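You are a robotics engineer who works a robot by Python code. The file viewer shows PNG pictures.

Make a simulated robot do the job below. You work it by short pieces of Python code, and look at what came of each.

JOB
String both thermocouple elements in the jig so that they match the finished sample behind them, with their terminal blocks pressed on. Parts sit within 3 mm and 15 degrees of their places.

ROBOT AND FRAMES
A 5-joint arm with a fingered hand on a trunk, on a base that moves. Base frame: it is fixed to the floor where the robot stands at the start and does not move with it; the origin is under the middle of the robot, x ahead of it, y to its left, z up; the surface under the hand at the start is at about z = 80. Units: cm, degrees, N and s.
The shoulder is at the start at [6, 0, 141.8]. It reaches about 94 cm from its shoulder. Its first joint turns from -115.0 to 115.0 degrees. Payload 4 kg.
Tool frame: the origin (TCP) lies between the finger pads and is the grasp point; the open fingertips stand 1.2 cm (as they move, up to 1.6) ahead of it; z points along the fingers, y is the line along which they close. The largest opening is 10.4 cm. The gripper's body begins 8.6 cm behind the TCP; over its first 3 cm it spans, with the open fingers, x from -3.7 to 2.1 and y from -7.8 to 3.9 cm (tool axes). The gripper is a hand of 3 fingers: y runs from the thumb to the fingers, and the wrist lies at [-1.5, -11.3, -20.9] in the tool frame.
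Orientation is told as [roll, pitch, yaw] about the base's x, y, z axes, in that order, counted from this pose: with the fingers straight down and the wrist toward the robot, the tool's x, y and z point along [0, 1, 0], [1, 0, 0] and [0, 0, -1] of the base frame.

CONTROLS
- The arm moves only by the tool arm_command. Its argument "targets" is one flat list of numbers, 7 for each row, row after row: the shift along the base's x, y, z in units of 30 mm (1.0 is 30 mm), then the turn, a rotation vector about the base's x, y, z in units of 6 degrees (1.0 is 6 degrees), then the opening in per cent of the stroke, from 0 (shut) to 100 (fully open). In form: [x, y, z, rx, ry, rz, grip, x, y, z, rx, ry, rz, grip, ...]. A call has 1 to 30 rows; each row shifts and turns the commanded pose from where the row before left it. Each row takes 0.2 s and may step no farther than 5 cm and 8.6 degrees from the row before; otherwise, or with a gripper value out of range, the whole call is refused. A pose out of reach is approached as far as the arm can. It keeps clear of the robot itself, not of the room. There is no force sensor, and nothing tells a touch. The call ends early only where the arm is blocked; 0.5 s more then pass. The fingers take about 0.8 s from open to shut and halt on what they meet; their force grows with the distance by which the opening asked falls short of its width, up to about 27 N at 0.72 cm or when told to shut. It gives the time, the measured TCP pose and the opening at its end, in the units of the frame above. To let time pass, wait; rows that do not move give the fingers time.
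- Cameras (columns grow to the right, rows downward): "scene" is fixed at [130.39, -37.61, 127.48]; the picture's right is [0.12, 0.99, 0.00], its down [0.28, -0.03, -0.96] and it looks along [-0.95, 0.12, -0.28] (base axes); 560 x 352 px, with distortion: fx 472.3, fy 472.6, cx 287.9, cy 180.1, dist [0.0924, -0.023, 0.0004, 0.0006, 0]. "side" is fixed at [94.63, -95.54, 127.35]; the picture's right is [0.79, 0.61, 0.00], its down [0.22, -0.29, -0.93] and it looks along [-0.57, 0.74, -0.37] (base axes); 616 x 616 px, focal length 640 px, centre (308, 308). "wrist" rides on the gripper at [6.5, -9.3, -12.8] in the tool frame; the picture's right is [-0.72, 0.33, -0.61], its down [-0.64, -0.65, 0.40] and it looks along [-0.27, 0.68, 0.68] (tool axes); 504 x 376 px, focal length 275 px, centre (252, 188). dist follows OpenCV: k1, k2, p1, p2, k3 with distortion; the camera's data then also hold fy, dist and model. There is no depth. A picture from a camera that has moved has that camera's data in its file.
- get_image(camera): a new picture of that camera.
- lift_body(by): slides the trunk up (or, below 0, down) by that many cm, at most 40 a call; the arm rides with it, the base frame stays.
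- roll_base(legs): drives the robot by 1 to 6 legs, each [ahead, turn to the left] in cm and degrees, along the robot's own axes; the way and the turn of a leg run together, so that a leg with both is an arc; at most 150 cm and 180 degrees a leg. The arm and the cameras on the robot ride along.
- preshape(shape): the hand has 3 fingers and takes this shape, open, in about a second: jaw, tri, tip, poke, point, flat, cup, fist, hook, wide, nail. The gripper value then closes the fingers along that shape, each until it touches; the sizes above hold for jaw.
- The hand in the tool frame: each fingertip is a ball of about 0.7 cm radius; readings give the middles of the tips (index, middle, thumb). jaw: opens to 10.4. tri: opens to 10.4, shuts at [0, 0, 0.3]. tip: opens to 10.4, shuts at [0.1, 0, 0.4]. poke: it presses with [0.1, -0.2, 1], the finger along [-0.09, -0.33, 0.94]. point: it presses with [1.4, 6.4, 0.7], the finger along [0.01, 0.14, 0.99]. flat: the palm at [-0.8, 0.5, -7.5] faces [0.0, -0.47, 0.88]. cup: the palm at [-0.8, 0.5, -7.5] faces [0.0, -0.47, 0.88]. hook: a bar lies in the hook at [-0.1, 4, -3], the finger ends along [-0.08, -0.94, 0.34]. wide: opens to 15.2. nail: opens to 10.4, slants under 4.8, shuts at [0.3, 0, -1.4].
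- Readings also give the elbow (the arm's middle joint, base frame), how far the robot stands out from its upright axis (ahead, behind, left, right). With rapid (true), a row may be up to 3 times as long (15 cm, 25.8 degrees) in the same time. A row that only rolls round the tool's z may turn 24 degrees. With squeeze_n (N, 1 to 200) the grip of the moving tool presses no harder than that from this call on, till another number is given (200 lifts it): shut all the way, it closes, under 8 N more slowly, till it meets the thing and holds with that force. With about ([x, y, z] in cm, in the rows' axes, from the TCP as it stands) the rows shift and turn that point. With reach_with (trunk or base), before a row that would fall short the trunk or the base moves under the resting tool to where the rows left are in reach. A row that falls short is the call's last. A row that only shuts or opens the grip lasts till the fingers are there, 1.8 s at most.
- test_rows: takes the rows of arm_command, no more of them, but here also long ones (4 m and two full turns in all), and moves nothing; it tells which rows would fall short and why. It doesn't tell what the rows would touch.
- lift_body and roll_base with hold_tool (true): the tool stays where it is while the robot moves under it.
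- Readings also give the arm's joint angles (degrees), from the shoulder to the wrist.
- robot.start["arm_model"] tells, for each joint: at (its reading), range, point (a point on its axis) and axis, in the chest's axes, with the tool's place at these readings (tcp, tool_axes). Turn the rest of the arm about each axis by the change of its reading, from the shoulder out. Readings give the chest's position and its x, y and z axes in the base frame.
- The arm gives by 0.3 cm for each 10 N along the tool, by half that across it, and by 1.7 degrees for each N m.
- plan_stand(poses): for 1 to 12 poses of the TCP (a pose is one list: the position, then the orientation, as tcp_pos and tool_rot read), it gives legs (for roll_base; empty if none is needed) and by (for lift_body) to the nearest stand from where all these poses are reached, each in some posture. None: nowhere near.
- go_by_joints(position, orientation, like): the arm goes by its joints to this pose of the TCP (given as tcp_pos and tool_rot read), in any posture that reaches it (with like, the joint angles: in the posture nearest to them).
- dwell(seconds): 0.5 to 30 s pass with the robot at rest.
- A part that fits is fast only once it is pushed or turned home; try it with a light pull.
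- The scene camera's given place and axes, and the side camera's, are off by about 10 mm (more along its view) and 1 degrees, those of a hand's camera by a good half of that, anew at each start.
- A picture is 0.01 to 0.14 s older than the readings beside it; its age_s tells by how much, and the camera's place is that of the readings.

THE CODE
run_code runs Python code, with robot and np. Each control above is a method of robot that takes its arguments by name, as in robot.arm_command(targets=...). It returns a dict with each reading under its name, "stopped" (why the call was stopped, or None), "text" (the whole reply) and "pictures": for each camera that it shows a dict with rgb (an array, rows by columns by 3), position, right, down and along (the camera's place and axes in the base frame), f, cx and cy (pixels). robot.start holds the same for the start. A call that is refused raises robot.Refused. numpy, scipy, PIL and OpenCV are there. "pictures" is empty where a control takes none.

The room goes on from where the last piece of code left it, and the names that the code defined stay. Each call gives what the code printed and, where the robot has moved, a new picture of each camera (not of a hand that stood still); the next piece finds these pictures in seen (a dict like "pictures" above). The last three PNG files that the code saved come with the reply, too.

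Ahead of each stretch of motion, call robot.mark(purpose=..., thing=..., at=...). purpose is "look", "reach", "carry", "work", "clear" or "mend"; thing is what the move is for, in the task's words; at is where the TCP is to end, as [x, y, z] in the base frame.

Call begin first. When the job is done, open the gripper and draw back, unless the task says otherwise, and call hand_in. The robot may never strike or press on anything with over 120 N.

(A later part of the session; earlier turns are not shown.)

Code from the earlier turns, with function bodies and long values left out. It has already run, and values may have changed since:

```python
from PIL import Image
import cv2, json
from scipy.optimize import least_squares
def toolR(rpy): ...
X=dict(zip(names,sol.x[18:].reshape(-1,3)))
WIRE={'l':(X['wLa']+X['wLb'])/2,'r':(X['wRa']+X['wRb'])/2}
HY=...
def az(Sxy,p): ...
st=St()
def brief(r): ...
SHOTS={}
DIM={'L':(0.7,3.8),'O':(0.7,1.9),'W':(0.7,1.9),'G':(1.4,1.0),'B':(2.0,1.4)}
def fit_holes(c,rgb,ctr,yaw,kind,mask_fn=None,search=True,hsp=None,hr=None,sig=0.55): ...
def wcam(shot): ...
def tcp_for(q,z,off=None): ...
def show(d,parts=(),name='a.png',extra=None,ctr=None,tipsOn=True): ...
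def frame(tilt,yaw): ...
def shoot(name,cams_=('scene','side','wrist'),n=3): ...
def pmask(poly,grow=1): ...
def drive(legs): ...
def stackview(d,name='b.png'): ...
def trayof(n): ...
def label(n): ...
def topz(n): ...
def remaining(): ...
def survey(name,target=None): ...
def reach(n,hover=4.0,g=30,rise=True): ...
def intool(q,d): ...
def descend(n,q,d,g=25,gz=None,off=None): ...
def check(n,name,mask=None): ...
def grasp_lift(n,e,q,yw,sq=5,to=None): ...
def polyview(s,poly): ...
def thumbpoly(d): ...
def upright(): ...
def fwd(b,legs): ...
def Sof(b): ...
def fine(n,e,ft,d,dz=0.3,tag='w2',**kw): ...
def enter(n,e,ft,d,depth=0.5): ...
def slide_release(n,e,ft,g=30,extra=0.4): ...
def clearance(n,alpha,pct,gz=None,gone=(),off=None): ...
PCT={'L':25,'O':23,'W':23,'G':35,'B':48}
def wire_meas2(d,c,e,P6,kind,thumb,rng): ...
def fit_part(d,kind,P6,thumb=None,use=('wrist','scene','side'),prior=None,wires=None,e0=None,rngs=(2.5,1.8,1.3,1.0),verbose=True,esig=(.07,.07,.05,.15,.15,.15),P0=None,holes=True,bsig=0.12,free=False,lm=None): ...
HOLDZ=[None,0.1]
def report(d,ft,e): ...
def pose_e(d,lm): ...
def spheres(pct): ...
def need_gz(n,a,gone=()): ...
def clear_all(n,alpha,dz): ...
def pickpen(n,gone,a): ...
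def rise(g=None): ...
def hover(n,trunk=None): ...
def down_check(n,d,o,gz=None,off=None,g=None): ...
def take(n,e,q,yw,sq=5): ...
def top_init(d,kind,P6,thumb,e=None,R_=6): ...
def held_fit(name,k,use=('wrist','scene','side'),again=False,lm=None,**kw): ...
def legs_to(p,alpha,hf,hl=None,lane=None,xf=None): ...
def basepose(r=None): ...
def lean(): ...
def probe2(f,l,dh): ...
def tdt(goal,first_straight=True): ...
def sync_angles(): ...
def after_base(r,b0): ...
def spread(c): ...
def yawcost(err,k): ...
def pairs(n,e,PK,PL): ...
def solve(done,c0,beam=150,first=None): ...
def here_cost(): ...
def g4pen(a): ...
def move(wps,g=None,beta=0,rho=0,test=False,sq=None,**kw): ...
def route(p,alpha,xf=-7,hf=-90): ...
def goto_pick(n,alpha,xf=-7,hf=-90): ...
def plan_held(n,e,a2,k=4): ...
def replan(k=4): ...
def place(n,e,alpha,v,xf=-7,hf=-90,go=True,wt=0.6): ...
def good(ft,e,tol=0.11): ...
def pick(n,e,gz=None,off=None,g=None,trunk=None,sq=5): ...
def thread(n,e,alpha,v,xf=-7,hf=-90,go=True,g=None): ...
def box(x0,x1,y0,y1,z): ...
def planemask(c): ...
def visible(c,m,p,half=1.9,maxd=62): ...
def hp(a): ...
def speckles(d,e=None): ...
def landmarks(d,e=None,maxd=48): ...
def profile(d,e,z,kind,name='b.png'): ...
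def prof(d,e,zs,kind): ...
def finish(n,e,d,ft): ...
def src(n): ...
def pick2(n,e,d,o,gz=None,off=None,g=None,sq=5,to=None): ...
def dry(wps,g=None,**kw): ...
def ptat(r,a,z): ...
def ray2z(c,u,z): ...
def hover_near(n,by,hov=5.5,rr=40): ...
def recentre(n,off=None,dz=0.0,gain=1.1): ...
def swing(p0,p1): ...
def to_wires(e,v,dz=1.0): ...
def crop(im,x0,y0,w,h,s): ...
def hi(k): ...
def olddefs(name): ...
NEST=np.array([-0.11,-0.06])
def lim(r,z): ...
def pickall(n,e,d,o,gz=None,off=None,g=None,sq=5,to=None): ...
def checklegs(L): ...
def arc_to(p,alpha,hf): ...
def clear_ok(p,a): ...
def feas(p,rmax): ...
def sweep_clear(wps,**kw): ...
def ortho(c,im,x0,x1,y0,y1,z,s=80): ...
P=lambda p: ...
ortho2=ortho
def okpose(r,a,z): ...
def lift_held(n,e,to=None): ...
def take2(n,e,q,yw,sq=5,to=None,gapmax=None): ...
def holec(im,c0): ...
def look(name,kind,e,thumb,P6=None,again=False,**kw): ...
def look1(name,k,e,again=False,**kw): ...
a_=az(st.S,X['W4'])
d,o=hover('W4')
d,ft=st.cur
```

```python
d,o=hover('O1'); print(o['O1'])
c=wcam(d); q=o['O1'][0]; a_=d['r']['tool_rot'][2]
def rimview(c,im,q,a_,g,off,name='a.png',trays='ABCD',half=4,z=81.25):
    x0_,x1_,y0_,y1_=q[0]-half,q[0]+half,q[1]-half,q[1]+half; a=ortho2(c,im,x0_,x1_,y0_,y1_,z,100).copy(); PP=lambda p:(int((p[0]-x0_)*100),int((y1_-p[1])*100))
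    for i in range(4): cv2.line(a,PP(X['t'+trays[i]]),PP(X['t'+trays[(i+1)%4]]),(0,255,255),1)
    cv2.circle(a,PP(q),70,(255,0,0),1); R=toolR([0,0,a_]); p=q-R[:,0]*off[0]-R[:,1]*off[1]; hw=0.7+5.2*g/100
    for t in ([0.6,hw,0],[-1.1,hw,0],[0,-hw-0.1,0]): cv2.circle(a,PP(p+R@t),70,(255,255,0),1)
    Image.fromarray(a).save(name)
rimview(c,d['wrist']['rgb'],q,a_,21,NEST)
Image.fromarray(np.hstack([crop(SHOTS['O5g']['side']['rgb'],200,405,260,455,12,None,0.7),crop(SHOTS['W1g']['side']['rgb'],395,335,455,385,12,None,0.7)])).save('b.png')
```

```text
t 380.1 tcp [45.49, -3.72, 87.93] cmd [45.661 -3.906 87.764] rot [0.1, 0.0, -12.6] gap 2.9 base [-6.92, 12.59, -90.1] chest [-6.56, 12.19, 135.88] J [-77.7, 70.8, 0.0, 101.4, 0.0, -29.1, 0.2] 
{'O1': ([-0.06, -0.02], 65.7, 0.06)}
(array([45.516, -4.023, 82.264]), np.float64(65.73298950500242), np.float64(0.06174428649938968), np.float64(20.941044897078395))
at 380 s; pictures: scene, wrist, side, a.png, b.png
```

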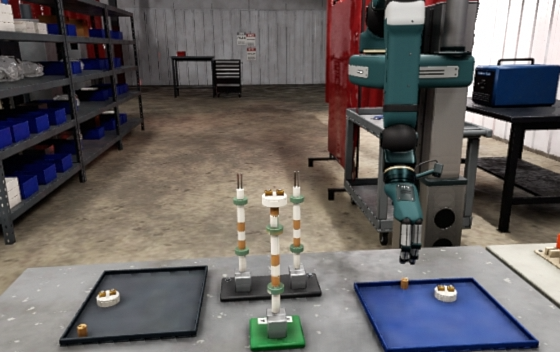

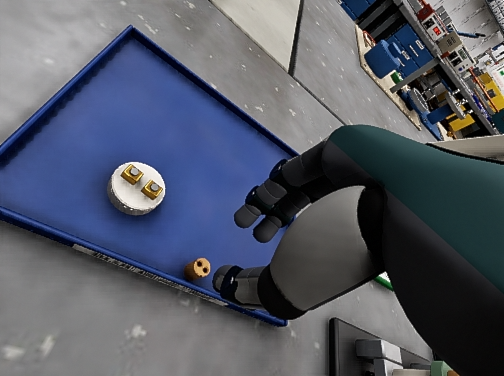

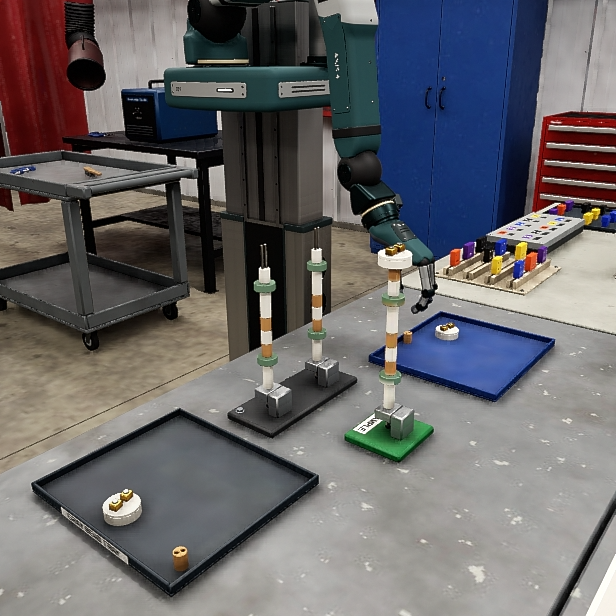

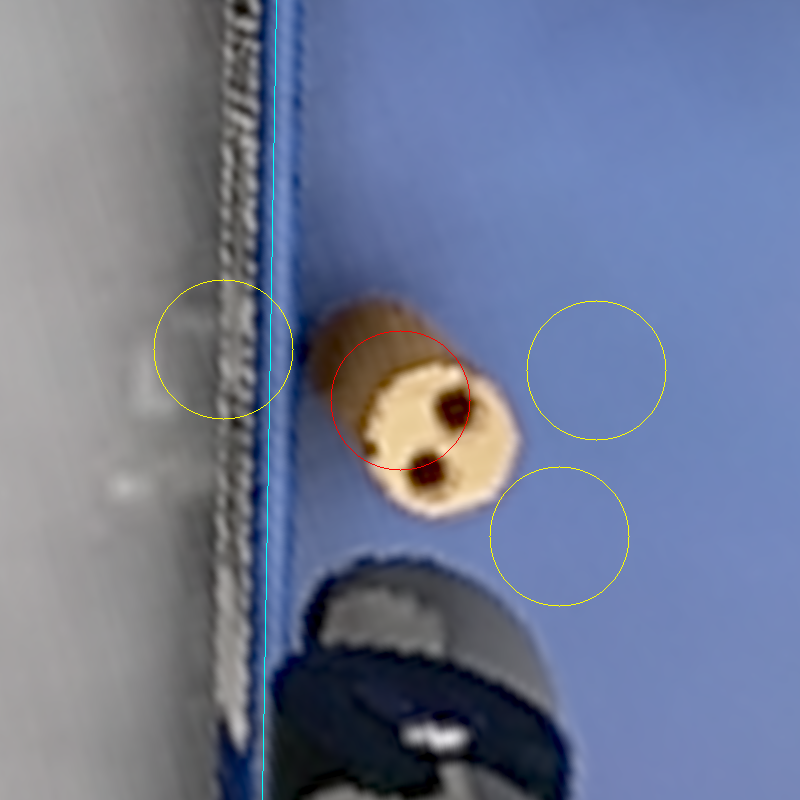

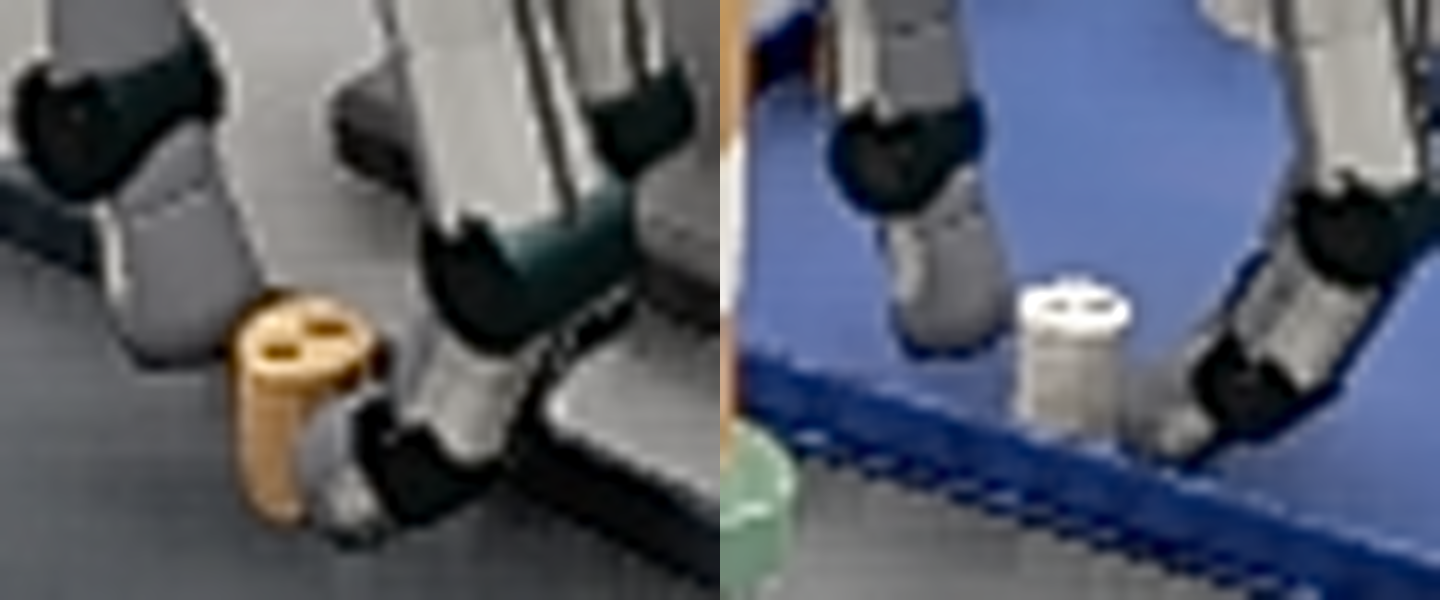

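```python
def down_z(n,d,o,zc,g=None,off=None):
    q=o[n][0]; g=PCT[n[0]] if g is None else g; corr=d['cmd']-d['r']['tcp_pos']; p=tcp_for(q,zc,off)+corr*[1,1,0]
    move([np.r_[p[:2],(p[2]+st.p[2])/2],p],g=g,step=1.3,blend=1.5)
    d=shoot(n+'g'); q,yw,e=fit_holes(wcam(d),d['wrist']['rgb'],np.r_[q[:2],topz(n)],HY[n],n[0],mask_fn=pmask(thumbpoly(d))); t=intool(q,d)
    print('part in tool',t,'yaw',round(yw,1),'err',round(e,2),d['r']['tcp_pos']); show(d,[(q,yw,n[0])],ctr=q+[0,0,1],name='b.png'); st.last=(d,q,yw)
    return t
print([(k,round(SHOTS[k]['cmd'][2]-SHOTS[k]['r']['tcp_pos'][2],2)) for k in SHOTS if k.endswith('g') or k.endswith('h')])
t=down_z('O1',d,o,82.47)
```

```text
[('L1h', np.float64(0.01)), ('L1g', np.float64(0.04)), ('L4h', np.float64(-0.07)), ('L4g', np.float64(-0.09)), ('G1h', np.float64(-0.02)), ('G1g', np.float64(-0.08)), ('O2h', np.float64(0.01)), ('O2g', np.float64(0.05)), ('W2h', np.float64(0.13)), ('W2g', np.float64(0.1)), ('O3h', np.float64(-0.0)), ('O3g', np.float64(0.03)), ('G2h', np.float64(0.03)), ('G2g', np.float64(-0.01)), ('O4h', np.float64(-0.06)), ('O4g', np.float64(0.07)), ('L2h', np.float64(0.19)), ('L2g', np.float64(0.1)), ('W3h', np.float64(-0.15)), ('W3g', np.float64(-0.23)), ('O5h', np.float64(0.06)), ('O5g', np.float64(0.02)), ('L3h', np.float64(-0.07)), ('L3g', np.float64(0.06)), ('G4h', np.float64(0.15)), ('G4g', np.float64(-0.04)), ('G3h', np.float64(-0.11)), ('G3g', np.float64(-0.07)), ('W1h', np.float64(0.0)), ('W1g', np.float64(-0.07)), ('W4h', np.float64(0.05)), ('W4g', np.float64(0.06)), ('O1h', np.float64(-0.11))]
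t 381.9 tcp [45.66, -4.03, 82.64] cmd [45.742 -4.084 82.47 ] rot [0.0, 0.0, -12.7] gap 2.32 base [-6.92, 12.59, -90.1] chest [-6.57, 12.18, 135.88] J [-77.5, 79.6, 0.0, 93.6, 0.0, -30.1, 0.0] 
part in tool [-0.077 -0.111  0.33 ] yaw 63.0 err 0.11 [45.673 -4.09  82.594]
at 382 s; pictures: scene, wrist, side, b.png
```

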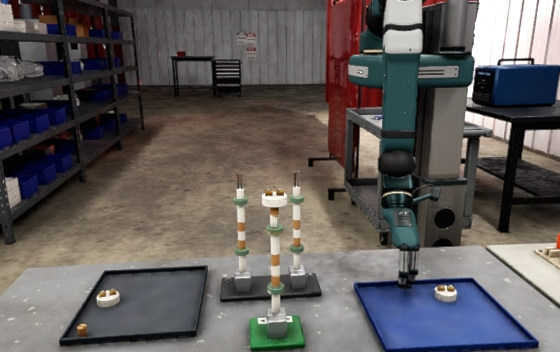

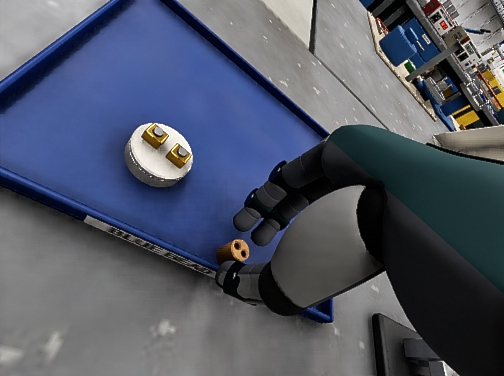

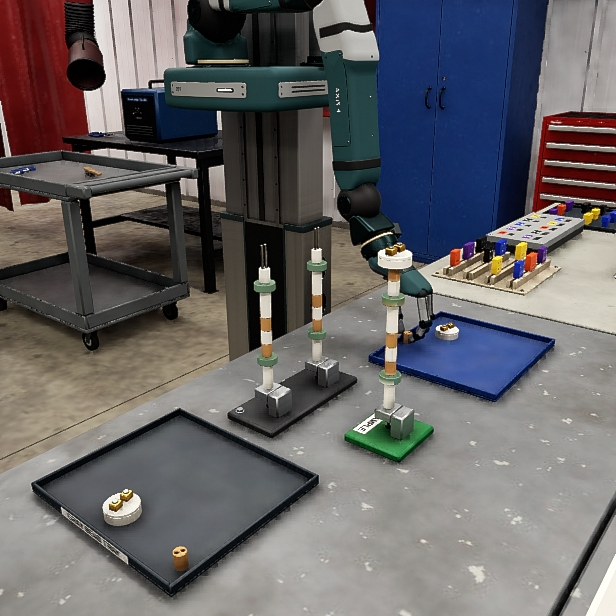

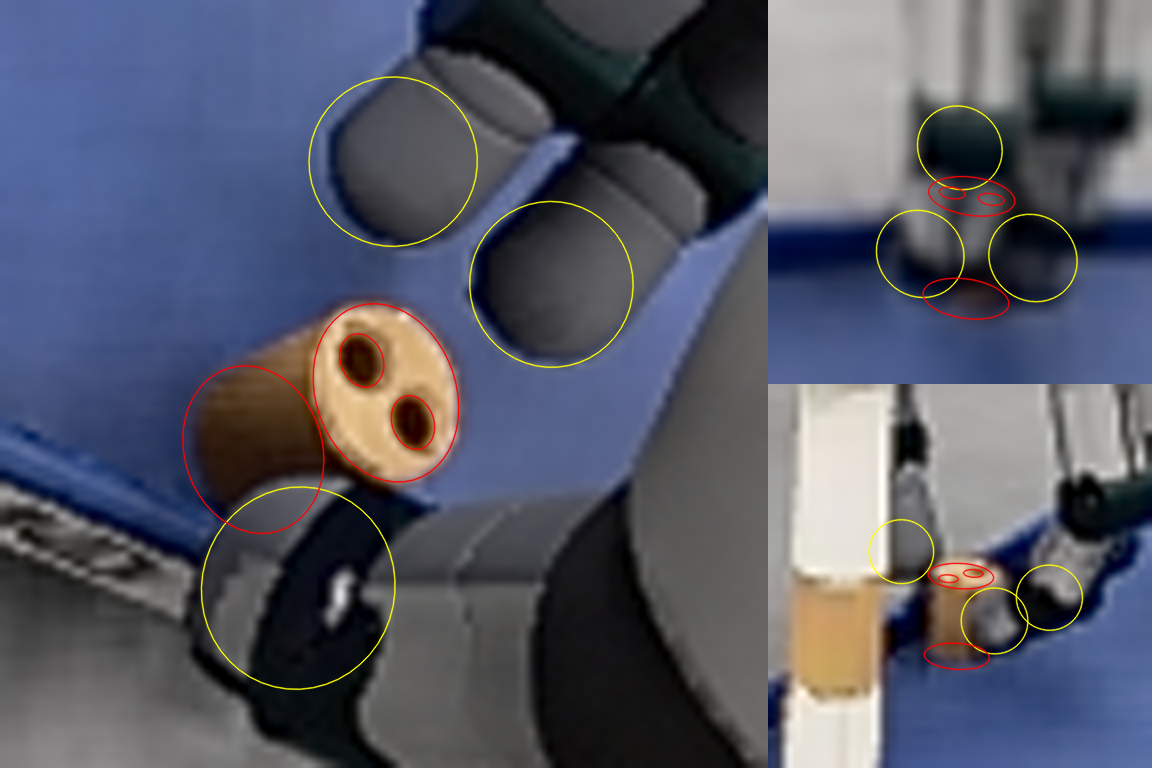

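```python
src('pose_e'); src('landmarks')
for k in ('O1h','O1g','O5g','W1g','G3g','G4g'):
    s_=SHOTS[k]; lm=landmarks(s_); e0=pose_e(s_,lm); print(k,lm[2],e0,s_['r']['tcp_pos'][2],s_['cmd'][2])
```

```text
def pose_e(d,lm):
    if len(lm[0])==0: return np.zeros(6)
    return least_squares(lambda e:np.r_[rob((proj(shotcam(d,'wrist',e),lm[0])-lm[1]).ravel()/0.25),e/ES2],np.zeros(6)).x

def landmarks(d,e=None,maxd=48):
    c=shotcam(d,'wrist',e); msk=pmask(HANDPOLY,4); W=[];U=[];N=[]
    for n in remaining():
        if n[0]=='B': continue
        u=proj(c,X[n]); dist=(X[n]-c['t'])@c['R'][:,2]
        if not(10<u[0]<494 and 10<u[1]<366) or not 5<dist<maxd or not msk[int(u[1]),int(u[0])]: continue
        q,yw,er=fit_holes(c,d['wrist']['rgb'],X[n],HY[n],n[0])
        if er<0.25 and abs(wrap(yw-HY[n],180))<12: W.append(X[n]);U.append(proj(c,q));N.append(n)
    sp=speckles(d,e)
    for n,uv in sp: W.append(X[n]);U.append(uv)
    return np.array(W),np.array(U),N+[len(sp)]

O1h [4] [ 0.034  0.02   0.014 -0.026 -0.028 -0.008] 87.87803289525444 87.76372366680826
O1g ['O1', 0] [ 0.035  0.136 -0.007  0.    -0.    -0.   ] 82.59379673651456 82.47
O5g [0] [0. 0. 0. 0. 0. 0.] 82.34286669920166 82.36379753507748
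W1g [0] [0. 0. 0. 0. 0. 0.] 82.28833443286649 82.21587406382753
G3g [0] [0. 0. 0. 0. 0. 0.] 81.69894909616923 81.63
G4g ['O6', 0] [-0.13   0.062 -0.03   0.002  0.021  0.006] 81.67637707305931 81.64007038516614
at 382 s; pictures: none, as the robot has not moved
```

```python
def close_on(n,dz=0.0,sq=5):
    d0,q,yw=st.last; R=toolR(d0['r']['tool_rot']); k=n[0]
    st.hold=(intool(q-[0,0,DIM[k][1]],d0)+[0,0,dz],R.T@frame((0,0),yw))
    r=robot.arm_command(targets=[0,0,dz/3,0,0,0,float(st.g-2),0,0,0,0,0,0,0.0,0,0,0,0,0,0,0.0],squeeze_n=sq)
    st.p=st.p+[0,0,dz]; st.g=0; st.r=r; st.log.append(r['text']); brief(r); print(r['fingertips']); f_=np.array(r['fingertips']); return f_[:2,1].mean()-f_[2,1]
w=close_on('O1',-0.1); print(w)
d=shoot('O1c'); Image.fromarray(np.hstack([crop(SHOTS[k]['wrist']['rgb'],205,205,285,295,7,None,0.8) for k in ('O1g','O1c')])).save('c.png')
if 1.85<w<2.45: res=lift_held('O1','l')
```

```text
t 383.5 tcp [45.7, -3.96, 82.51] cmd [45.742 -4.084 82.37 ] rot [0.0, 0.1, -12.7] gap 0.7 base [-6.92, 12.59, -90.1] chest [-6.58, 12.19, 135.88] J [-77.5, 79.8, 0.0, 93.5, 0.0, -30.1, 0.0] 
[[0.66, 1.08, 0.41], [-1.12, 0.64, 0.27], [-0.03, -1.36, 0.23]]
2.22
t 386.1 tcp [45.64, -4.06, 109.87] cmd [ 45.742  -4.084 109.63 ] rot [0.0, 0.0, -12.7] gap 0.72 base [-6.92, 12.59, -90.2] chest [-6.59, 12.2, 135.88] J [-77.4, 36.3, 0.0, 117.9, 0.0, -11.1, 0.0] 
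top shift [0.156 0.035 0.   ] dyaw 0 score 1007
P6 [ 45.54   -4.034 107.733  -4.075   0.584  62.264] sd [0.029 0.038 0.036 0.497 0.643 1.583] e [ 0.038  0.01  -0.056 -0.07  -0.007  0.047] n [93, 13, 19] None [16] {}
hold [-0.064 -0.013  2.045] tilt [-4.075  0.584] yaw change in grip -0.6 needed bearing 13.7
upright [-0.17   6.041] bearing 18.89556592441322
[(17.0, [-2.0, -37.0, -30.0], 18.3), (17.1, [-7.0, -37.0, -75.0], 18.2), (17.9, [-7.0, -37.0, -60.0], 18.1), (18.0, [1.0, -35.0, -52.0], 18.6)]
O6 r [-2.0, -37.0, -30.0, -27.0] [-7.0, -28.0, -90.0, -5.0, 0.0]
B2 r [-7.0, -28.0, -90.0, -31.0] [-7.0, 12.0, -90.0, -42.0, 1.0]
B1 l [-7.0, 12.0, -90.0, -5.0] [-7.0, -26.0, -90.0, 6.0, -1.0]
at 386 s; pictures: scene, wrist, side, c.png, a.png
```

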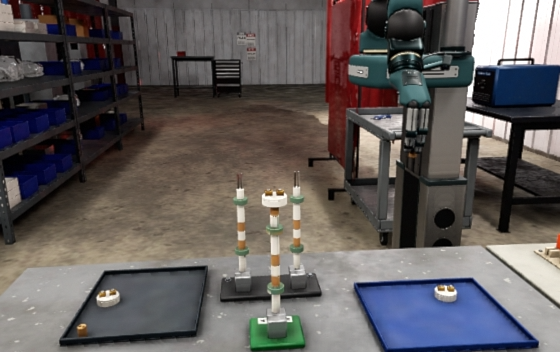

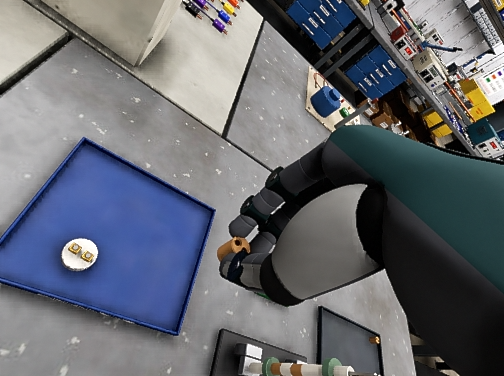

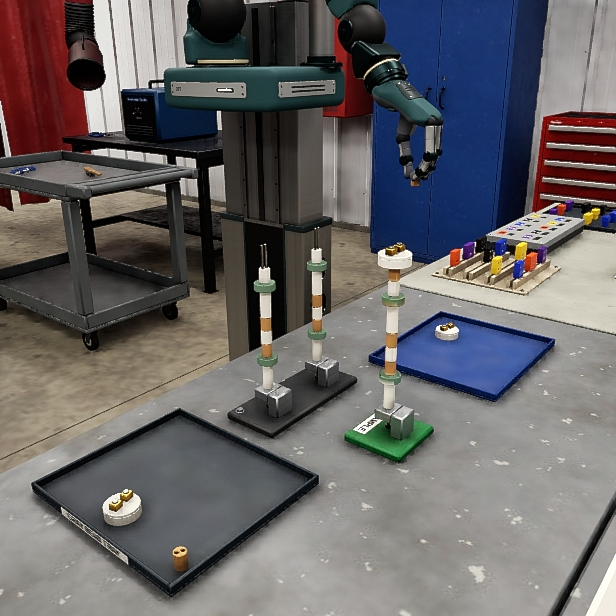

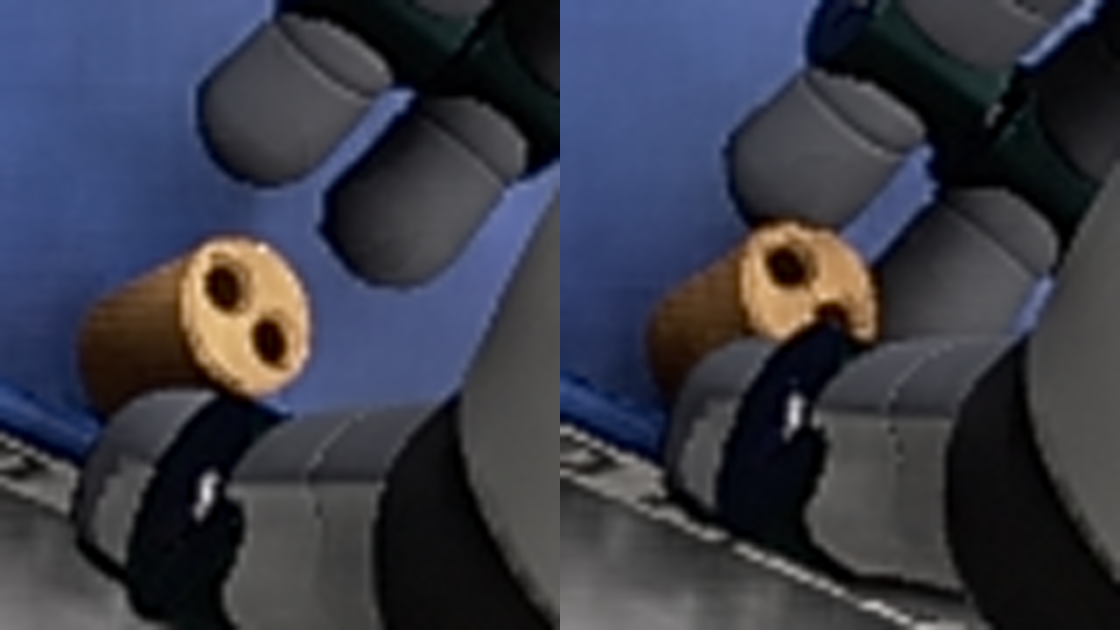

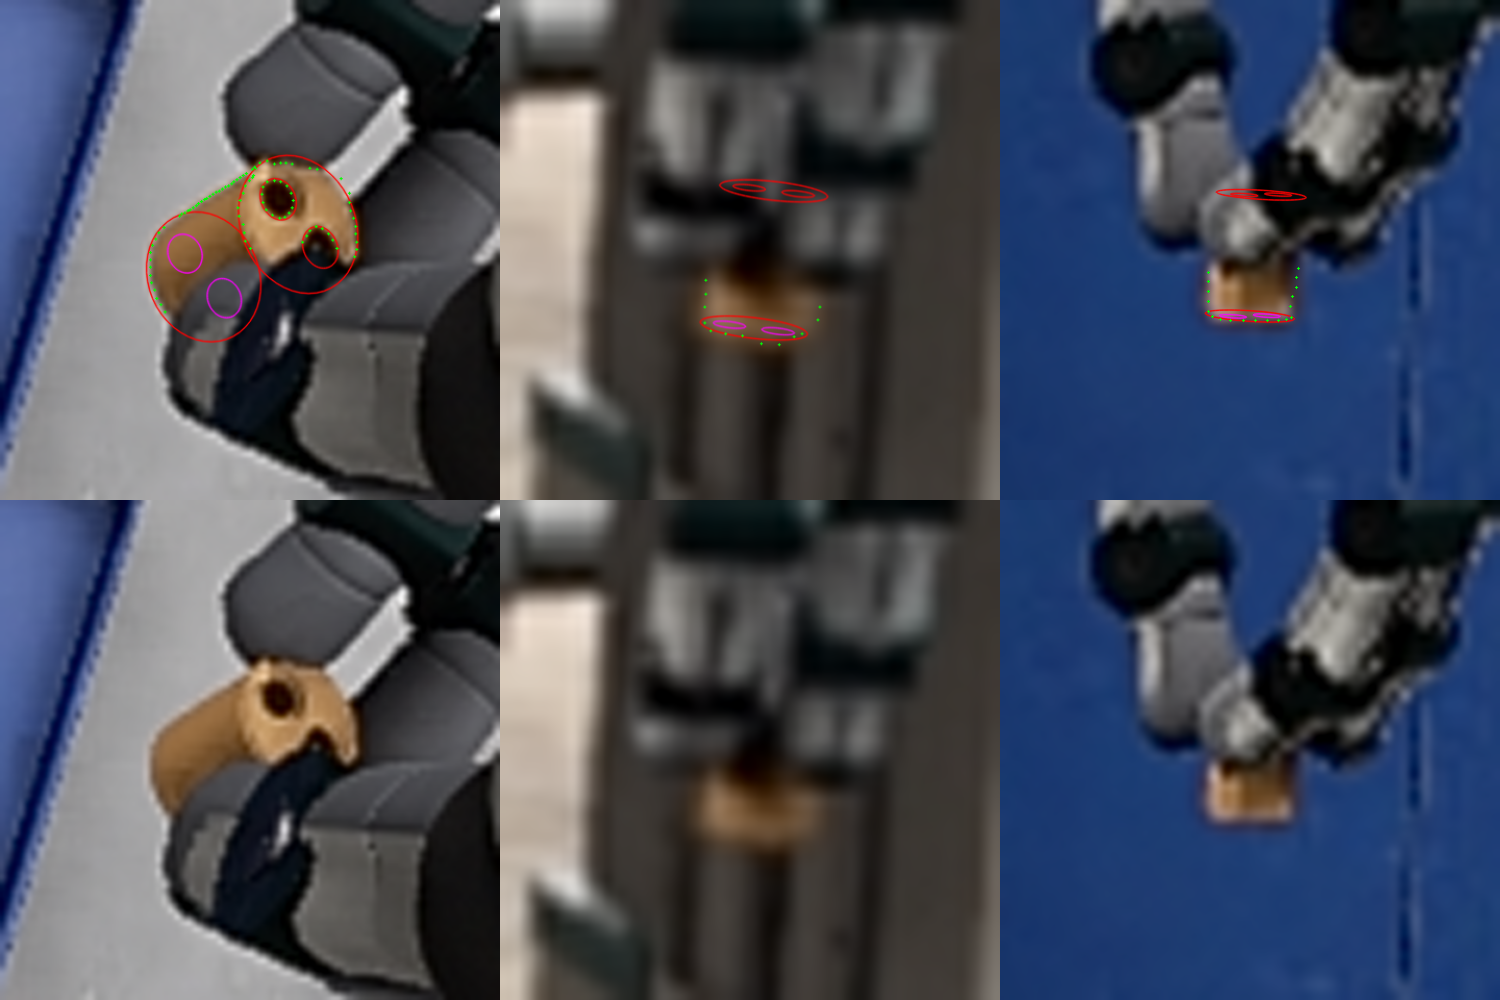

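```python
def lane_to(p,alpha,hf,tail=16):
    b=basepose()
    mk=lambda v:[[v[0],v[1]],[tail*np.sign(v[0]),hf-b[2]-v[1]]]
    v=least_squares(lambda v:[(az(Sof(fwd(b,mk(v))),p)[0]-alpha)*10,fwd(b,mk(v)[:1])[0]+7,v[1]/2],[20.,0.]).x
    L=[[round(float(a),1),round(float(t),1)] for a,t in mk(v)]; e=fwd(b,L); print(L,e,az(Sof(e),p)); return checklegs(L)
L=lane_to(WIRE['l'],14.6,-84); e_=fwd(basepose(),L); print(az(Sof(e_),X['O6']),az(Sof(e_),WIRE['r']),az(Sof(e_),X['B2']))
drive(L)
HOLDZ[:]=[st.hold[0][2],0.08]
ok,d,ft=place('O1','l',14.6,np.array([0,3.0]),go=False); st.cur=(d,ft); print(ok,good(ft,'l'))
```

```text
[[29.7, -0.3], [16.0, 6.4]] [ -5.991 -33.486 -84.049] (np.float64(14.59241424085233), np.float64(49.474220115078055))
(np.float64(-23.630586814996235), np.float64(64.40619274194124)) (np.float64(1.6880960673760714), np.float64(47.41555491211307)) (np.float64(-26.870389069780295), np.float64(53.654334896290074))
t 389.4 tcp [47.51, -44.32, 109.8] cmd [ 47.51 -44.32 109.8 ] rot [0.0, 0.0, -6.9] gap 0.73 base [-6.02, -33.32, -84.4] chest [-6.14, -33.67, 135.84] J [-77.4, 36.3, 0.0, 117.9, 0.0, -11.0, 0.0] 
base [ -6.194 -33.561 -84.289] lean [ 0.023 -0.046]
beta,rho [-0.     0.191] rest [ 0.114 -0.013  0.08 ]
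t 391.3 tcp [42.2, -25.38, 107.83] cmd [ 42.124 -25.541 107.841] rot [1.7, 0.1, 12.2] gap 0.42 base [-6.02, -33.31, -84.4] chest [-6.15, -33.49, 135.78] J [-98.7, 36.2, 0.0, 124.6, 0.0, -17.8, 2.8] 
bearing (np.float64(14.748630781283174), np.float64(49.708076650524085))
P6 [ 42.063 -25.407 105.826  -2.28    0.474  85.87 ] sd [0.029 0.024 0.037 0.422 0.67  1.394] e [ 0.008  0.103  0.016 -0.049 -0.03   0.079] n [85, 11, 16] 11 [9] {}
offset [-0.046  0.137  1.13 ] tilt [-2.28   0.474] yaw err -2.8 hold [-0.029 -0.073  2.054] was [-0.064 -0.013  2.045]
cmd [ 42.143 -25.697 107.012] beta,rho [0.839 3.542] expect [ 42.109 -25.544 104.996  -1.75   -0.233  85.209]
t 392.3 tcp [42.28, -25.58, 107.09] cmd [ 42.143 -25.697 107.012] rot [2.0, -0.5, 11.7] gap 0.42 base [-6.02, -33.31, -84.4] chest [-6.16, -33.5, 135.78] J [-98.5, 37.6, 0.0, 124.8, 0.0, -19.9, 3.2] 
P6 [ 42.143 -25.536 104.924  -3.015  -0.639  84.981] sd [0.034 0.029 0.038 0.414 0.706 1.319] e [ 0.031  0.047 -0.036 -0.036 -0.066  0.031] n [84, 11, 19] 3 [9] {('wrist', 'top'): -0.16}
offset [0.034 0.008 0.229] tilt [-3.015 -0.639] yaw err -3.7 hold [-0.096 -0.023  2.112] was [-0.029 -0.073  2.054]
True False
at 392 s; pictures: scene, wrist, side, a.png
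```

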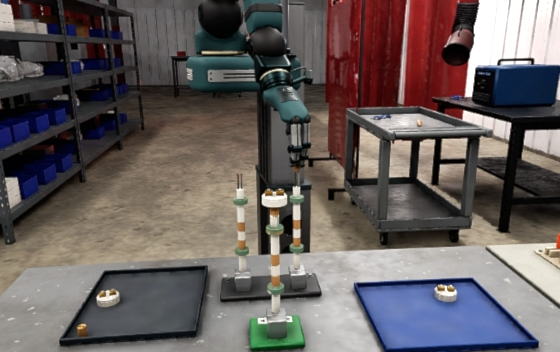

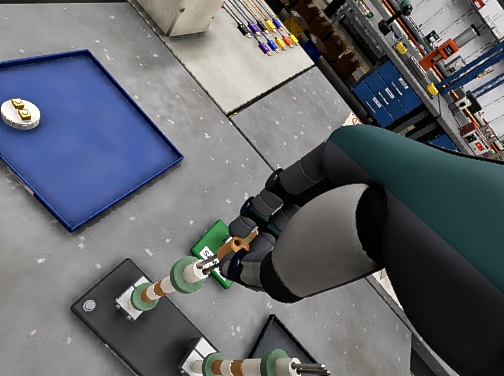

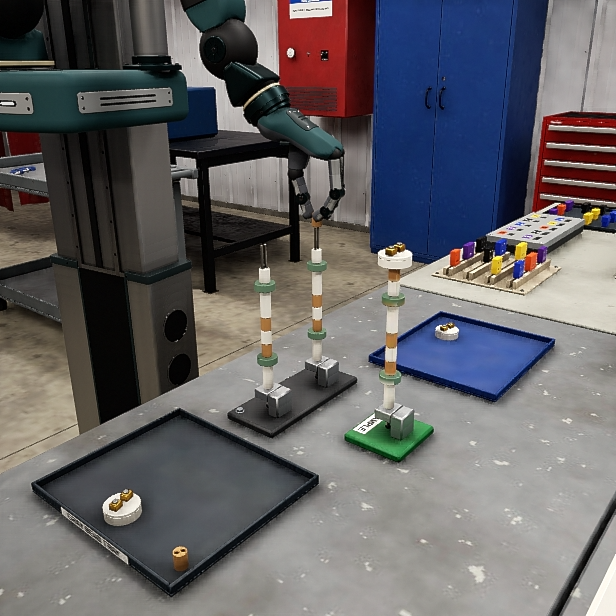

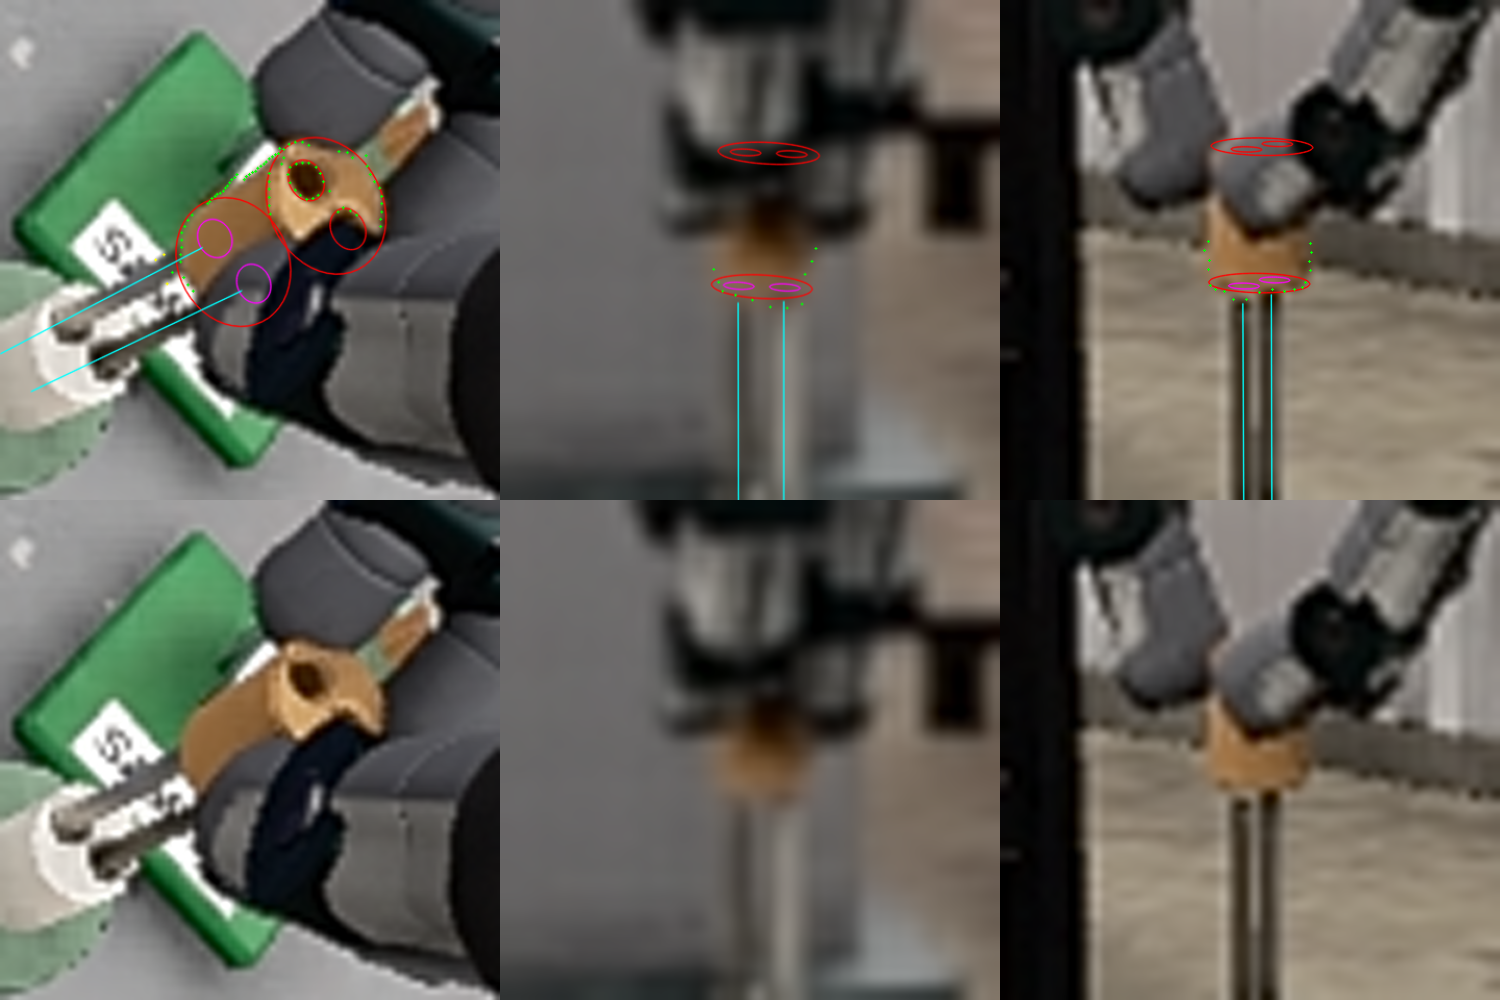

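```python
pl=finish('O1','l',*st.cur)
```

```text
cmd [ 42.11  -25.705 106.953] beta,rho [0.839 3.542] expect [ 42.109 -25.544 104.866  -3.015  -0.639  84.982]
t 393.6 tcp [42.22, -25.54, 106.27] cmd [ 42.11  -25.705 106.283] rot [2.0, -0.5, 11.6] gap 0.42 base [-6.02, -33.31, -84.4] chest [-6.15, -33.49, 135.78] J [-98.5, 38.9, 0.0, 124.6, 0.0, -21.0, 3.2] 
P6 [ 42.072 -25.517 104.208  -2.52    0.473  85.308] sd [0.033 0.032 0.037 0.431 0.71  1.313] e [ 0.019  0.071 -0.078 -0.114  0.087  0.095] n [86, 12, 19] 2 [9] {('scene', 'side'): -0.5}
offset [-0.037  0.027 -0.488] tilt [-2.52   0.473] yaw err -3.4 hold [-0.064 -0.058  2.094] was [-0.096 -0.023  2.112]
ENTERED
t 395.1 tcp [42.12, -25.51, 104.51] cmd [ 42.132 -25.721 104.471] rot [2.0, -0.5, 11.6] gap 0.42 base [-6.02, -33.31, -84.4] chest [-6.15, -33.5, 135.78] J [-98.5, 42.0, 0.0, 123.6, 0.0, -23.1, 3.2] 
t 396.4 tcp [42.12, -25.51, 104.53] cmd [ 42.132 -25.721 104.471] rot [2.0, -0.5, 11.6] gap 2.86 base [-6.02, -33.31, -84.4] chest [-6.15, -33.5, 135.78] J [-98.5, 41.9, 0.0, 123.6, 0.0, -23.1, 3.2] 
[[0.65, 2.25, 0.34], [-1.16, 2.28, 0.38], [0.0, -2.49, 0.38]]
{'l': 103.55000000000003, 'r': 101.65000000000002}
9.5
O6 r [-7.0, -34.0, -90.0, -23.0] [-7.0, -34.0, -90.0, 2.0, 3.0]
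B2 r [-7.0, -34.0, -90.0, -26.0] [-7.0, 7.0, -90.0, -39.0, -1.0]
B1 l [-7.0, 7.0, -90.0, 0.0] [-7.0, -31.0, -90.0, 11.0, 0.0]
at 396 s; pictures: scene, wrist, side, a.png, b.png
```

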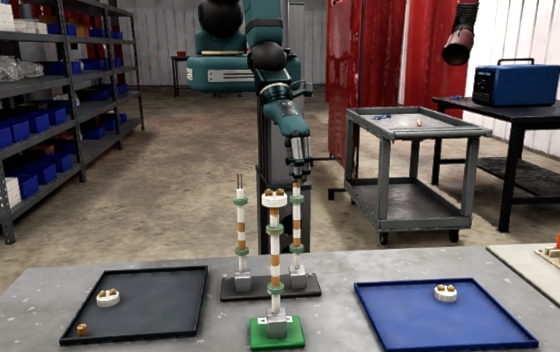

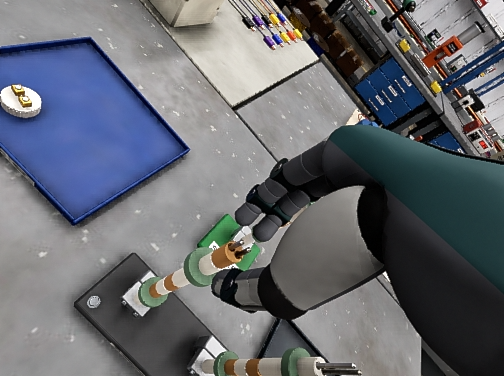

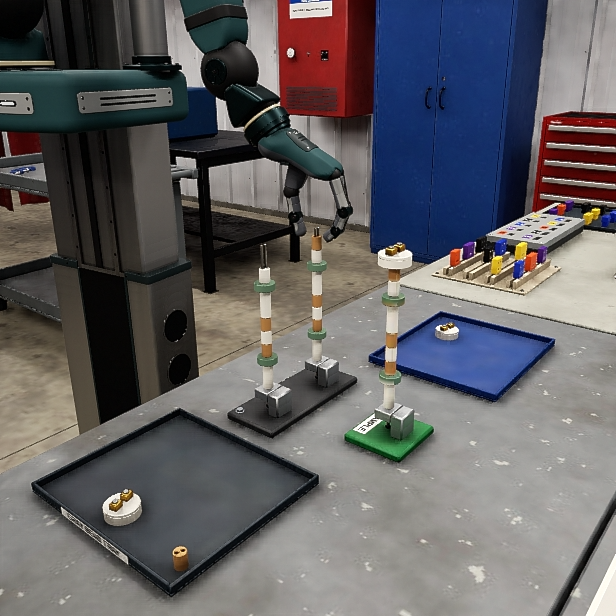

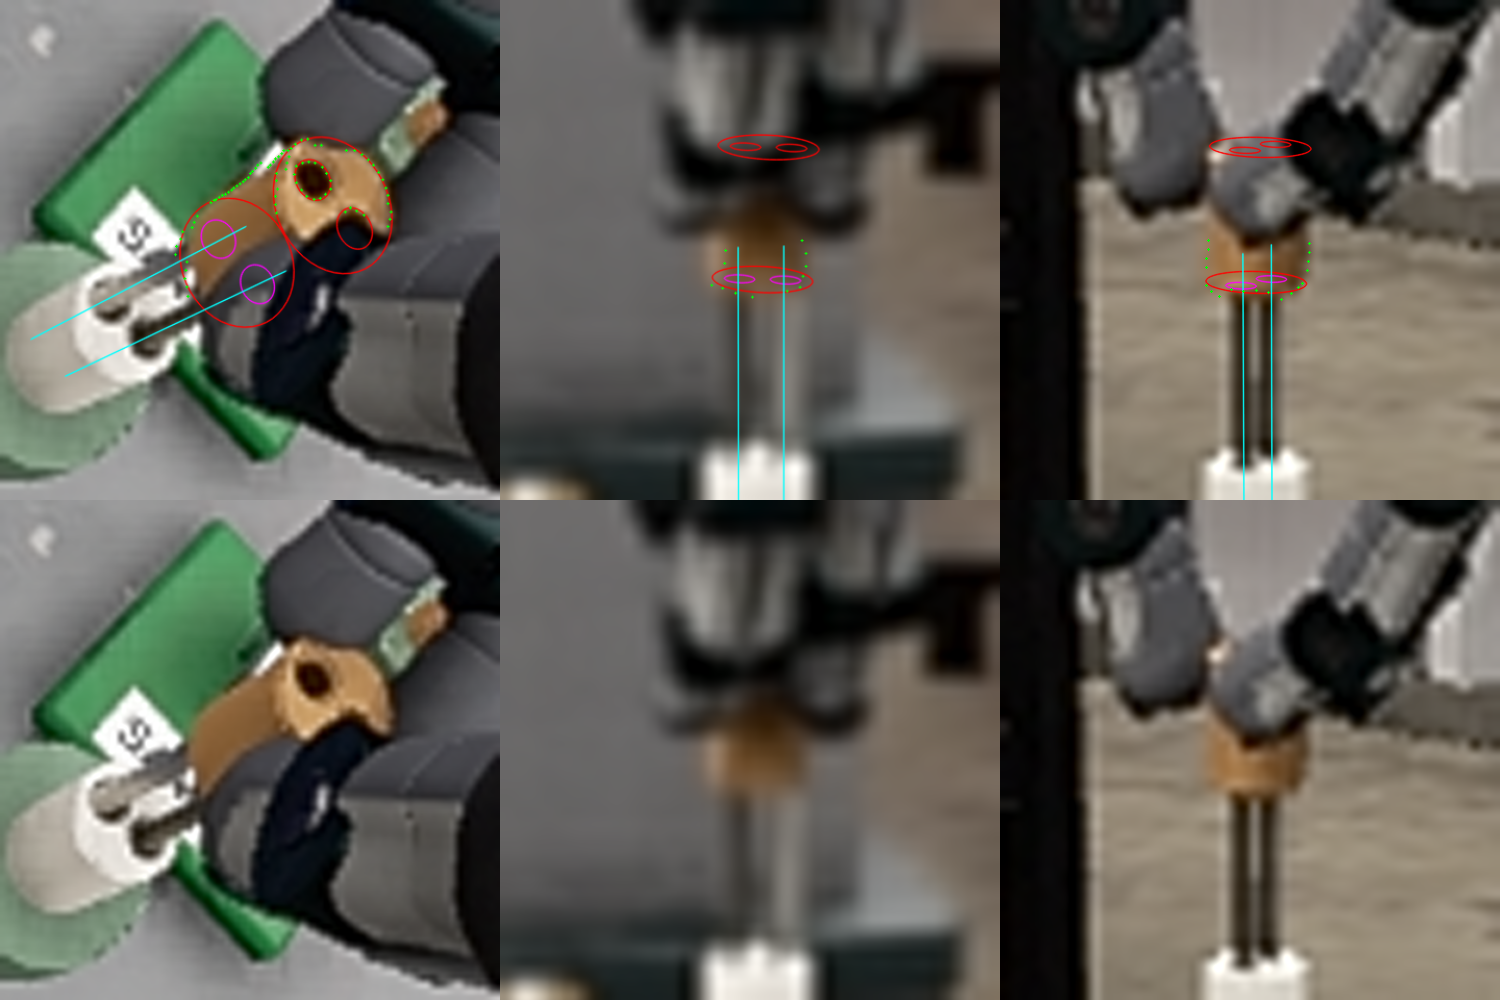

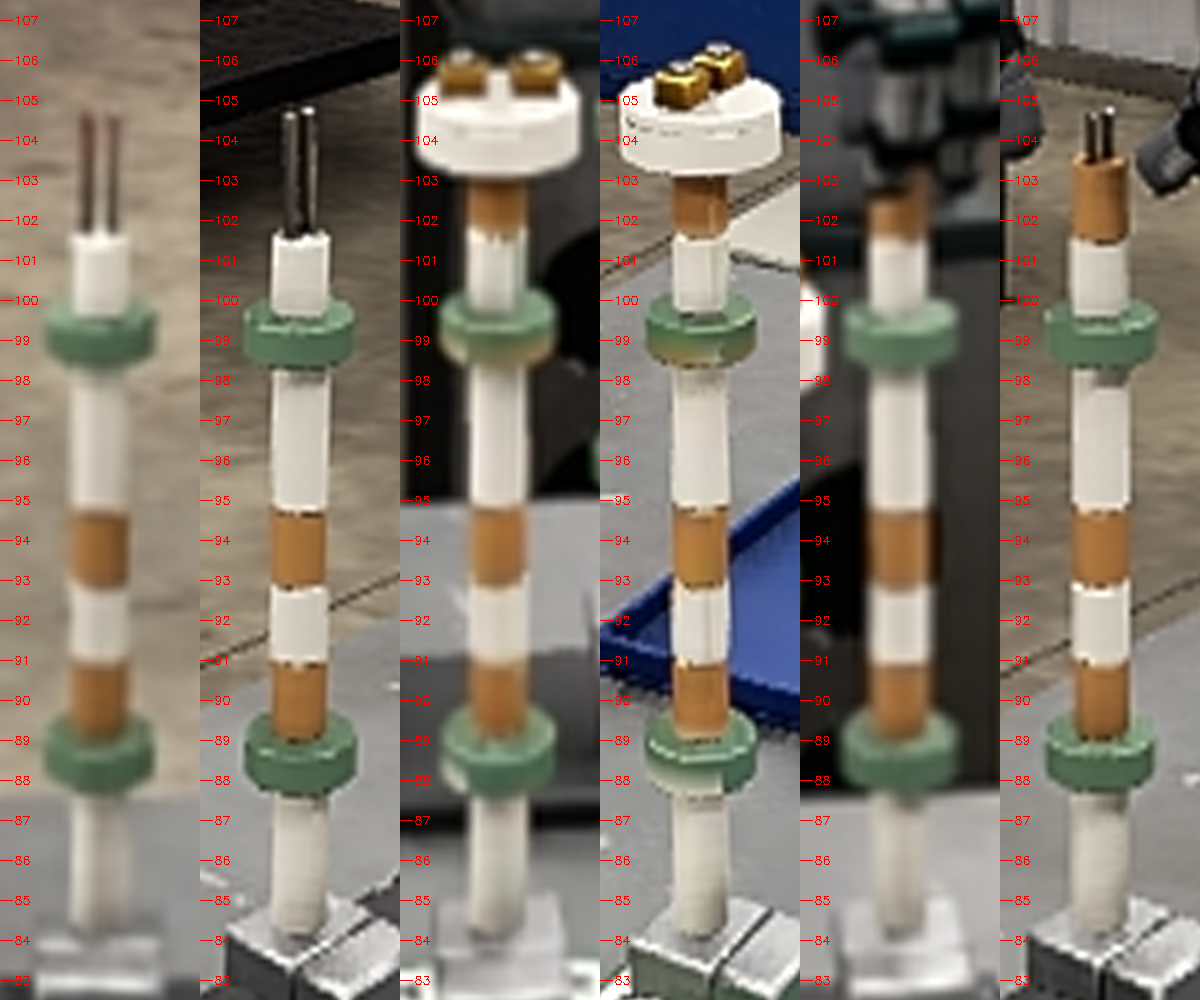

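```python
d,o=hover('O6'); print(o['O6'],HY['O6'])
c=wcam(d); q=o['O6'][0]; a_=d['r']['tool_rot'][2]
rimview(c,d['wrist']['rgb'],q,a_,21,NEST,trays='EFGH')
print([(g,gz,clearance('O6',a_,g,gz)['rim']) for g in (21,18) for gz in (-0.15,0.0,0.1,0.2,0.3)])
```

```text
t 401.3 tcp [54.46, -63.75, 87.83] cmd [ 54.321 -63.812  87.764] rot [0.3, 0.1, -23.5] gap 2.65 base [-6.02, -33.31, -84.4] chest [-6.14, -33.5, 135.78] J [-60.8, 78.9, 0.0, 74.3, 0.0, -10.1, 0.2] 
{'O6': ([-0.01, 0.03], 67.7, 0.06)}
(array([ 54.212, -63.861,  82.259]), np.float64(67.65142153349053), np.float64(0.06040915739909957), np.float64(20.73716666743397)) 67.29040974580083
[(21, -0.15, -0.25), (21, 0.0, -0.19), (21, 0.1, -0.09), (21, 0.2, 0.01), (21, 0.3, 0.11), (18, -0.15, -0.25), (18, 0.0, -0.19), (18, 0.1, -0.09), (18, 0.2, 0.01), (18, 0.3, 0.11)]
at 401 s; pictures: scene, wrist, side, a.png
```

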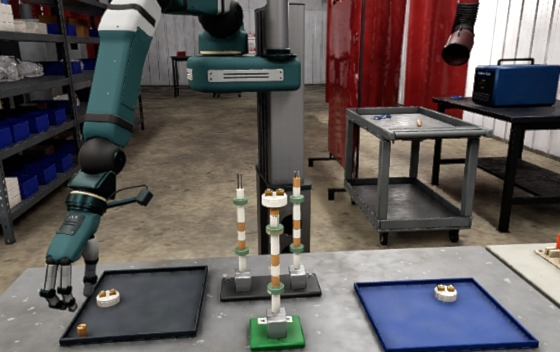

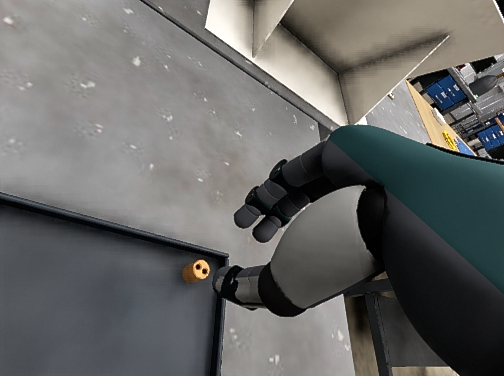

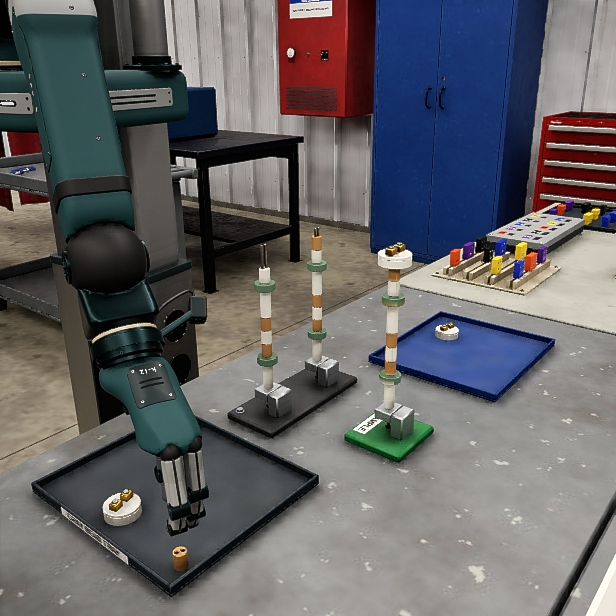

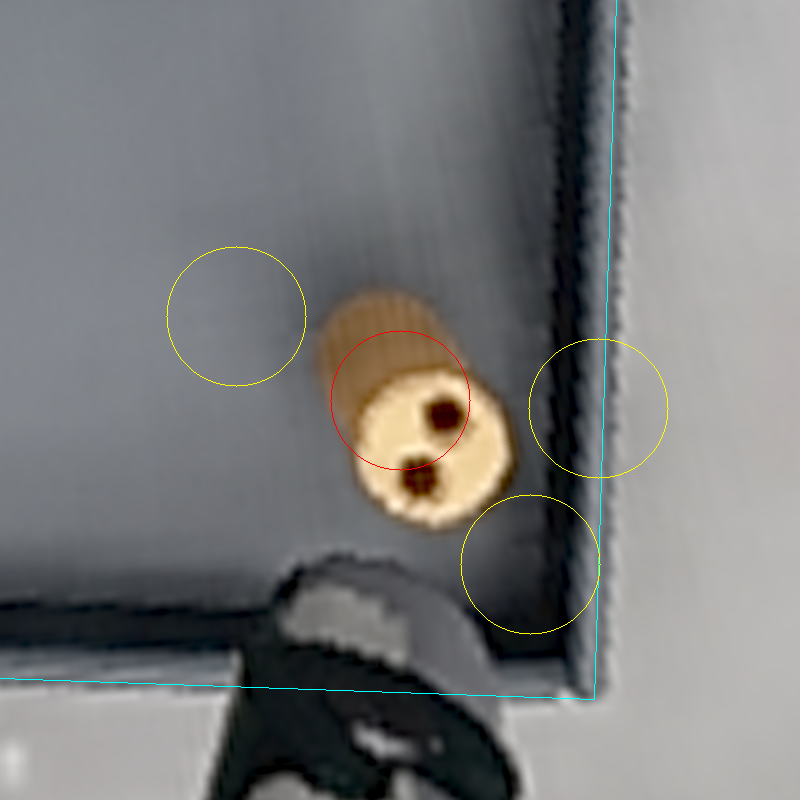

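```python
print(d['r']['tcp_pos'],pose_e(d,landmarks(d)))
t=down_z('O6',d,o,82.47)
if np.abs(t[:2]-NEST).max()<0.12 and 0.1<t[2]<0.42:
    w=close_on('O6',min(0,0.24-t[2])); print(w)
    d=shoot('O6c'); Image.fromarray(np.hstack([crop(SHOTS[k]['wrist']['rgb'],205,205,285,295,7,None,0.8) for k in ('O6g','O6c')])).save('c.png')
    if 1.85<w<2.45: res=lift_held('O6','r')
```

```text
[ 54.453 -63.685  87.805] [-0.011 -0.02   0.019  0.021 -0.028 -0.037]
t 403.0 tcp [54.27, -63.92, 82.78] cmd [ 54.178 -63.911  82.47 ] rot [0.2, 0.0, -23.6] gap 2.15 base [-6.02, -33.31, -84.4] chest [-6.19, -33.48, 135.79] J [-60.6, 87.6, 0.0, 65.7, 0.0, -10.4, 0.1] 
part in tool [ 0.057 -0.223  0.157] yaw 67.8 err 0.14 [ 54.299 -63.926  82.42 ]
at 403 s; pictures: scene, wrist, side, b.png
```

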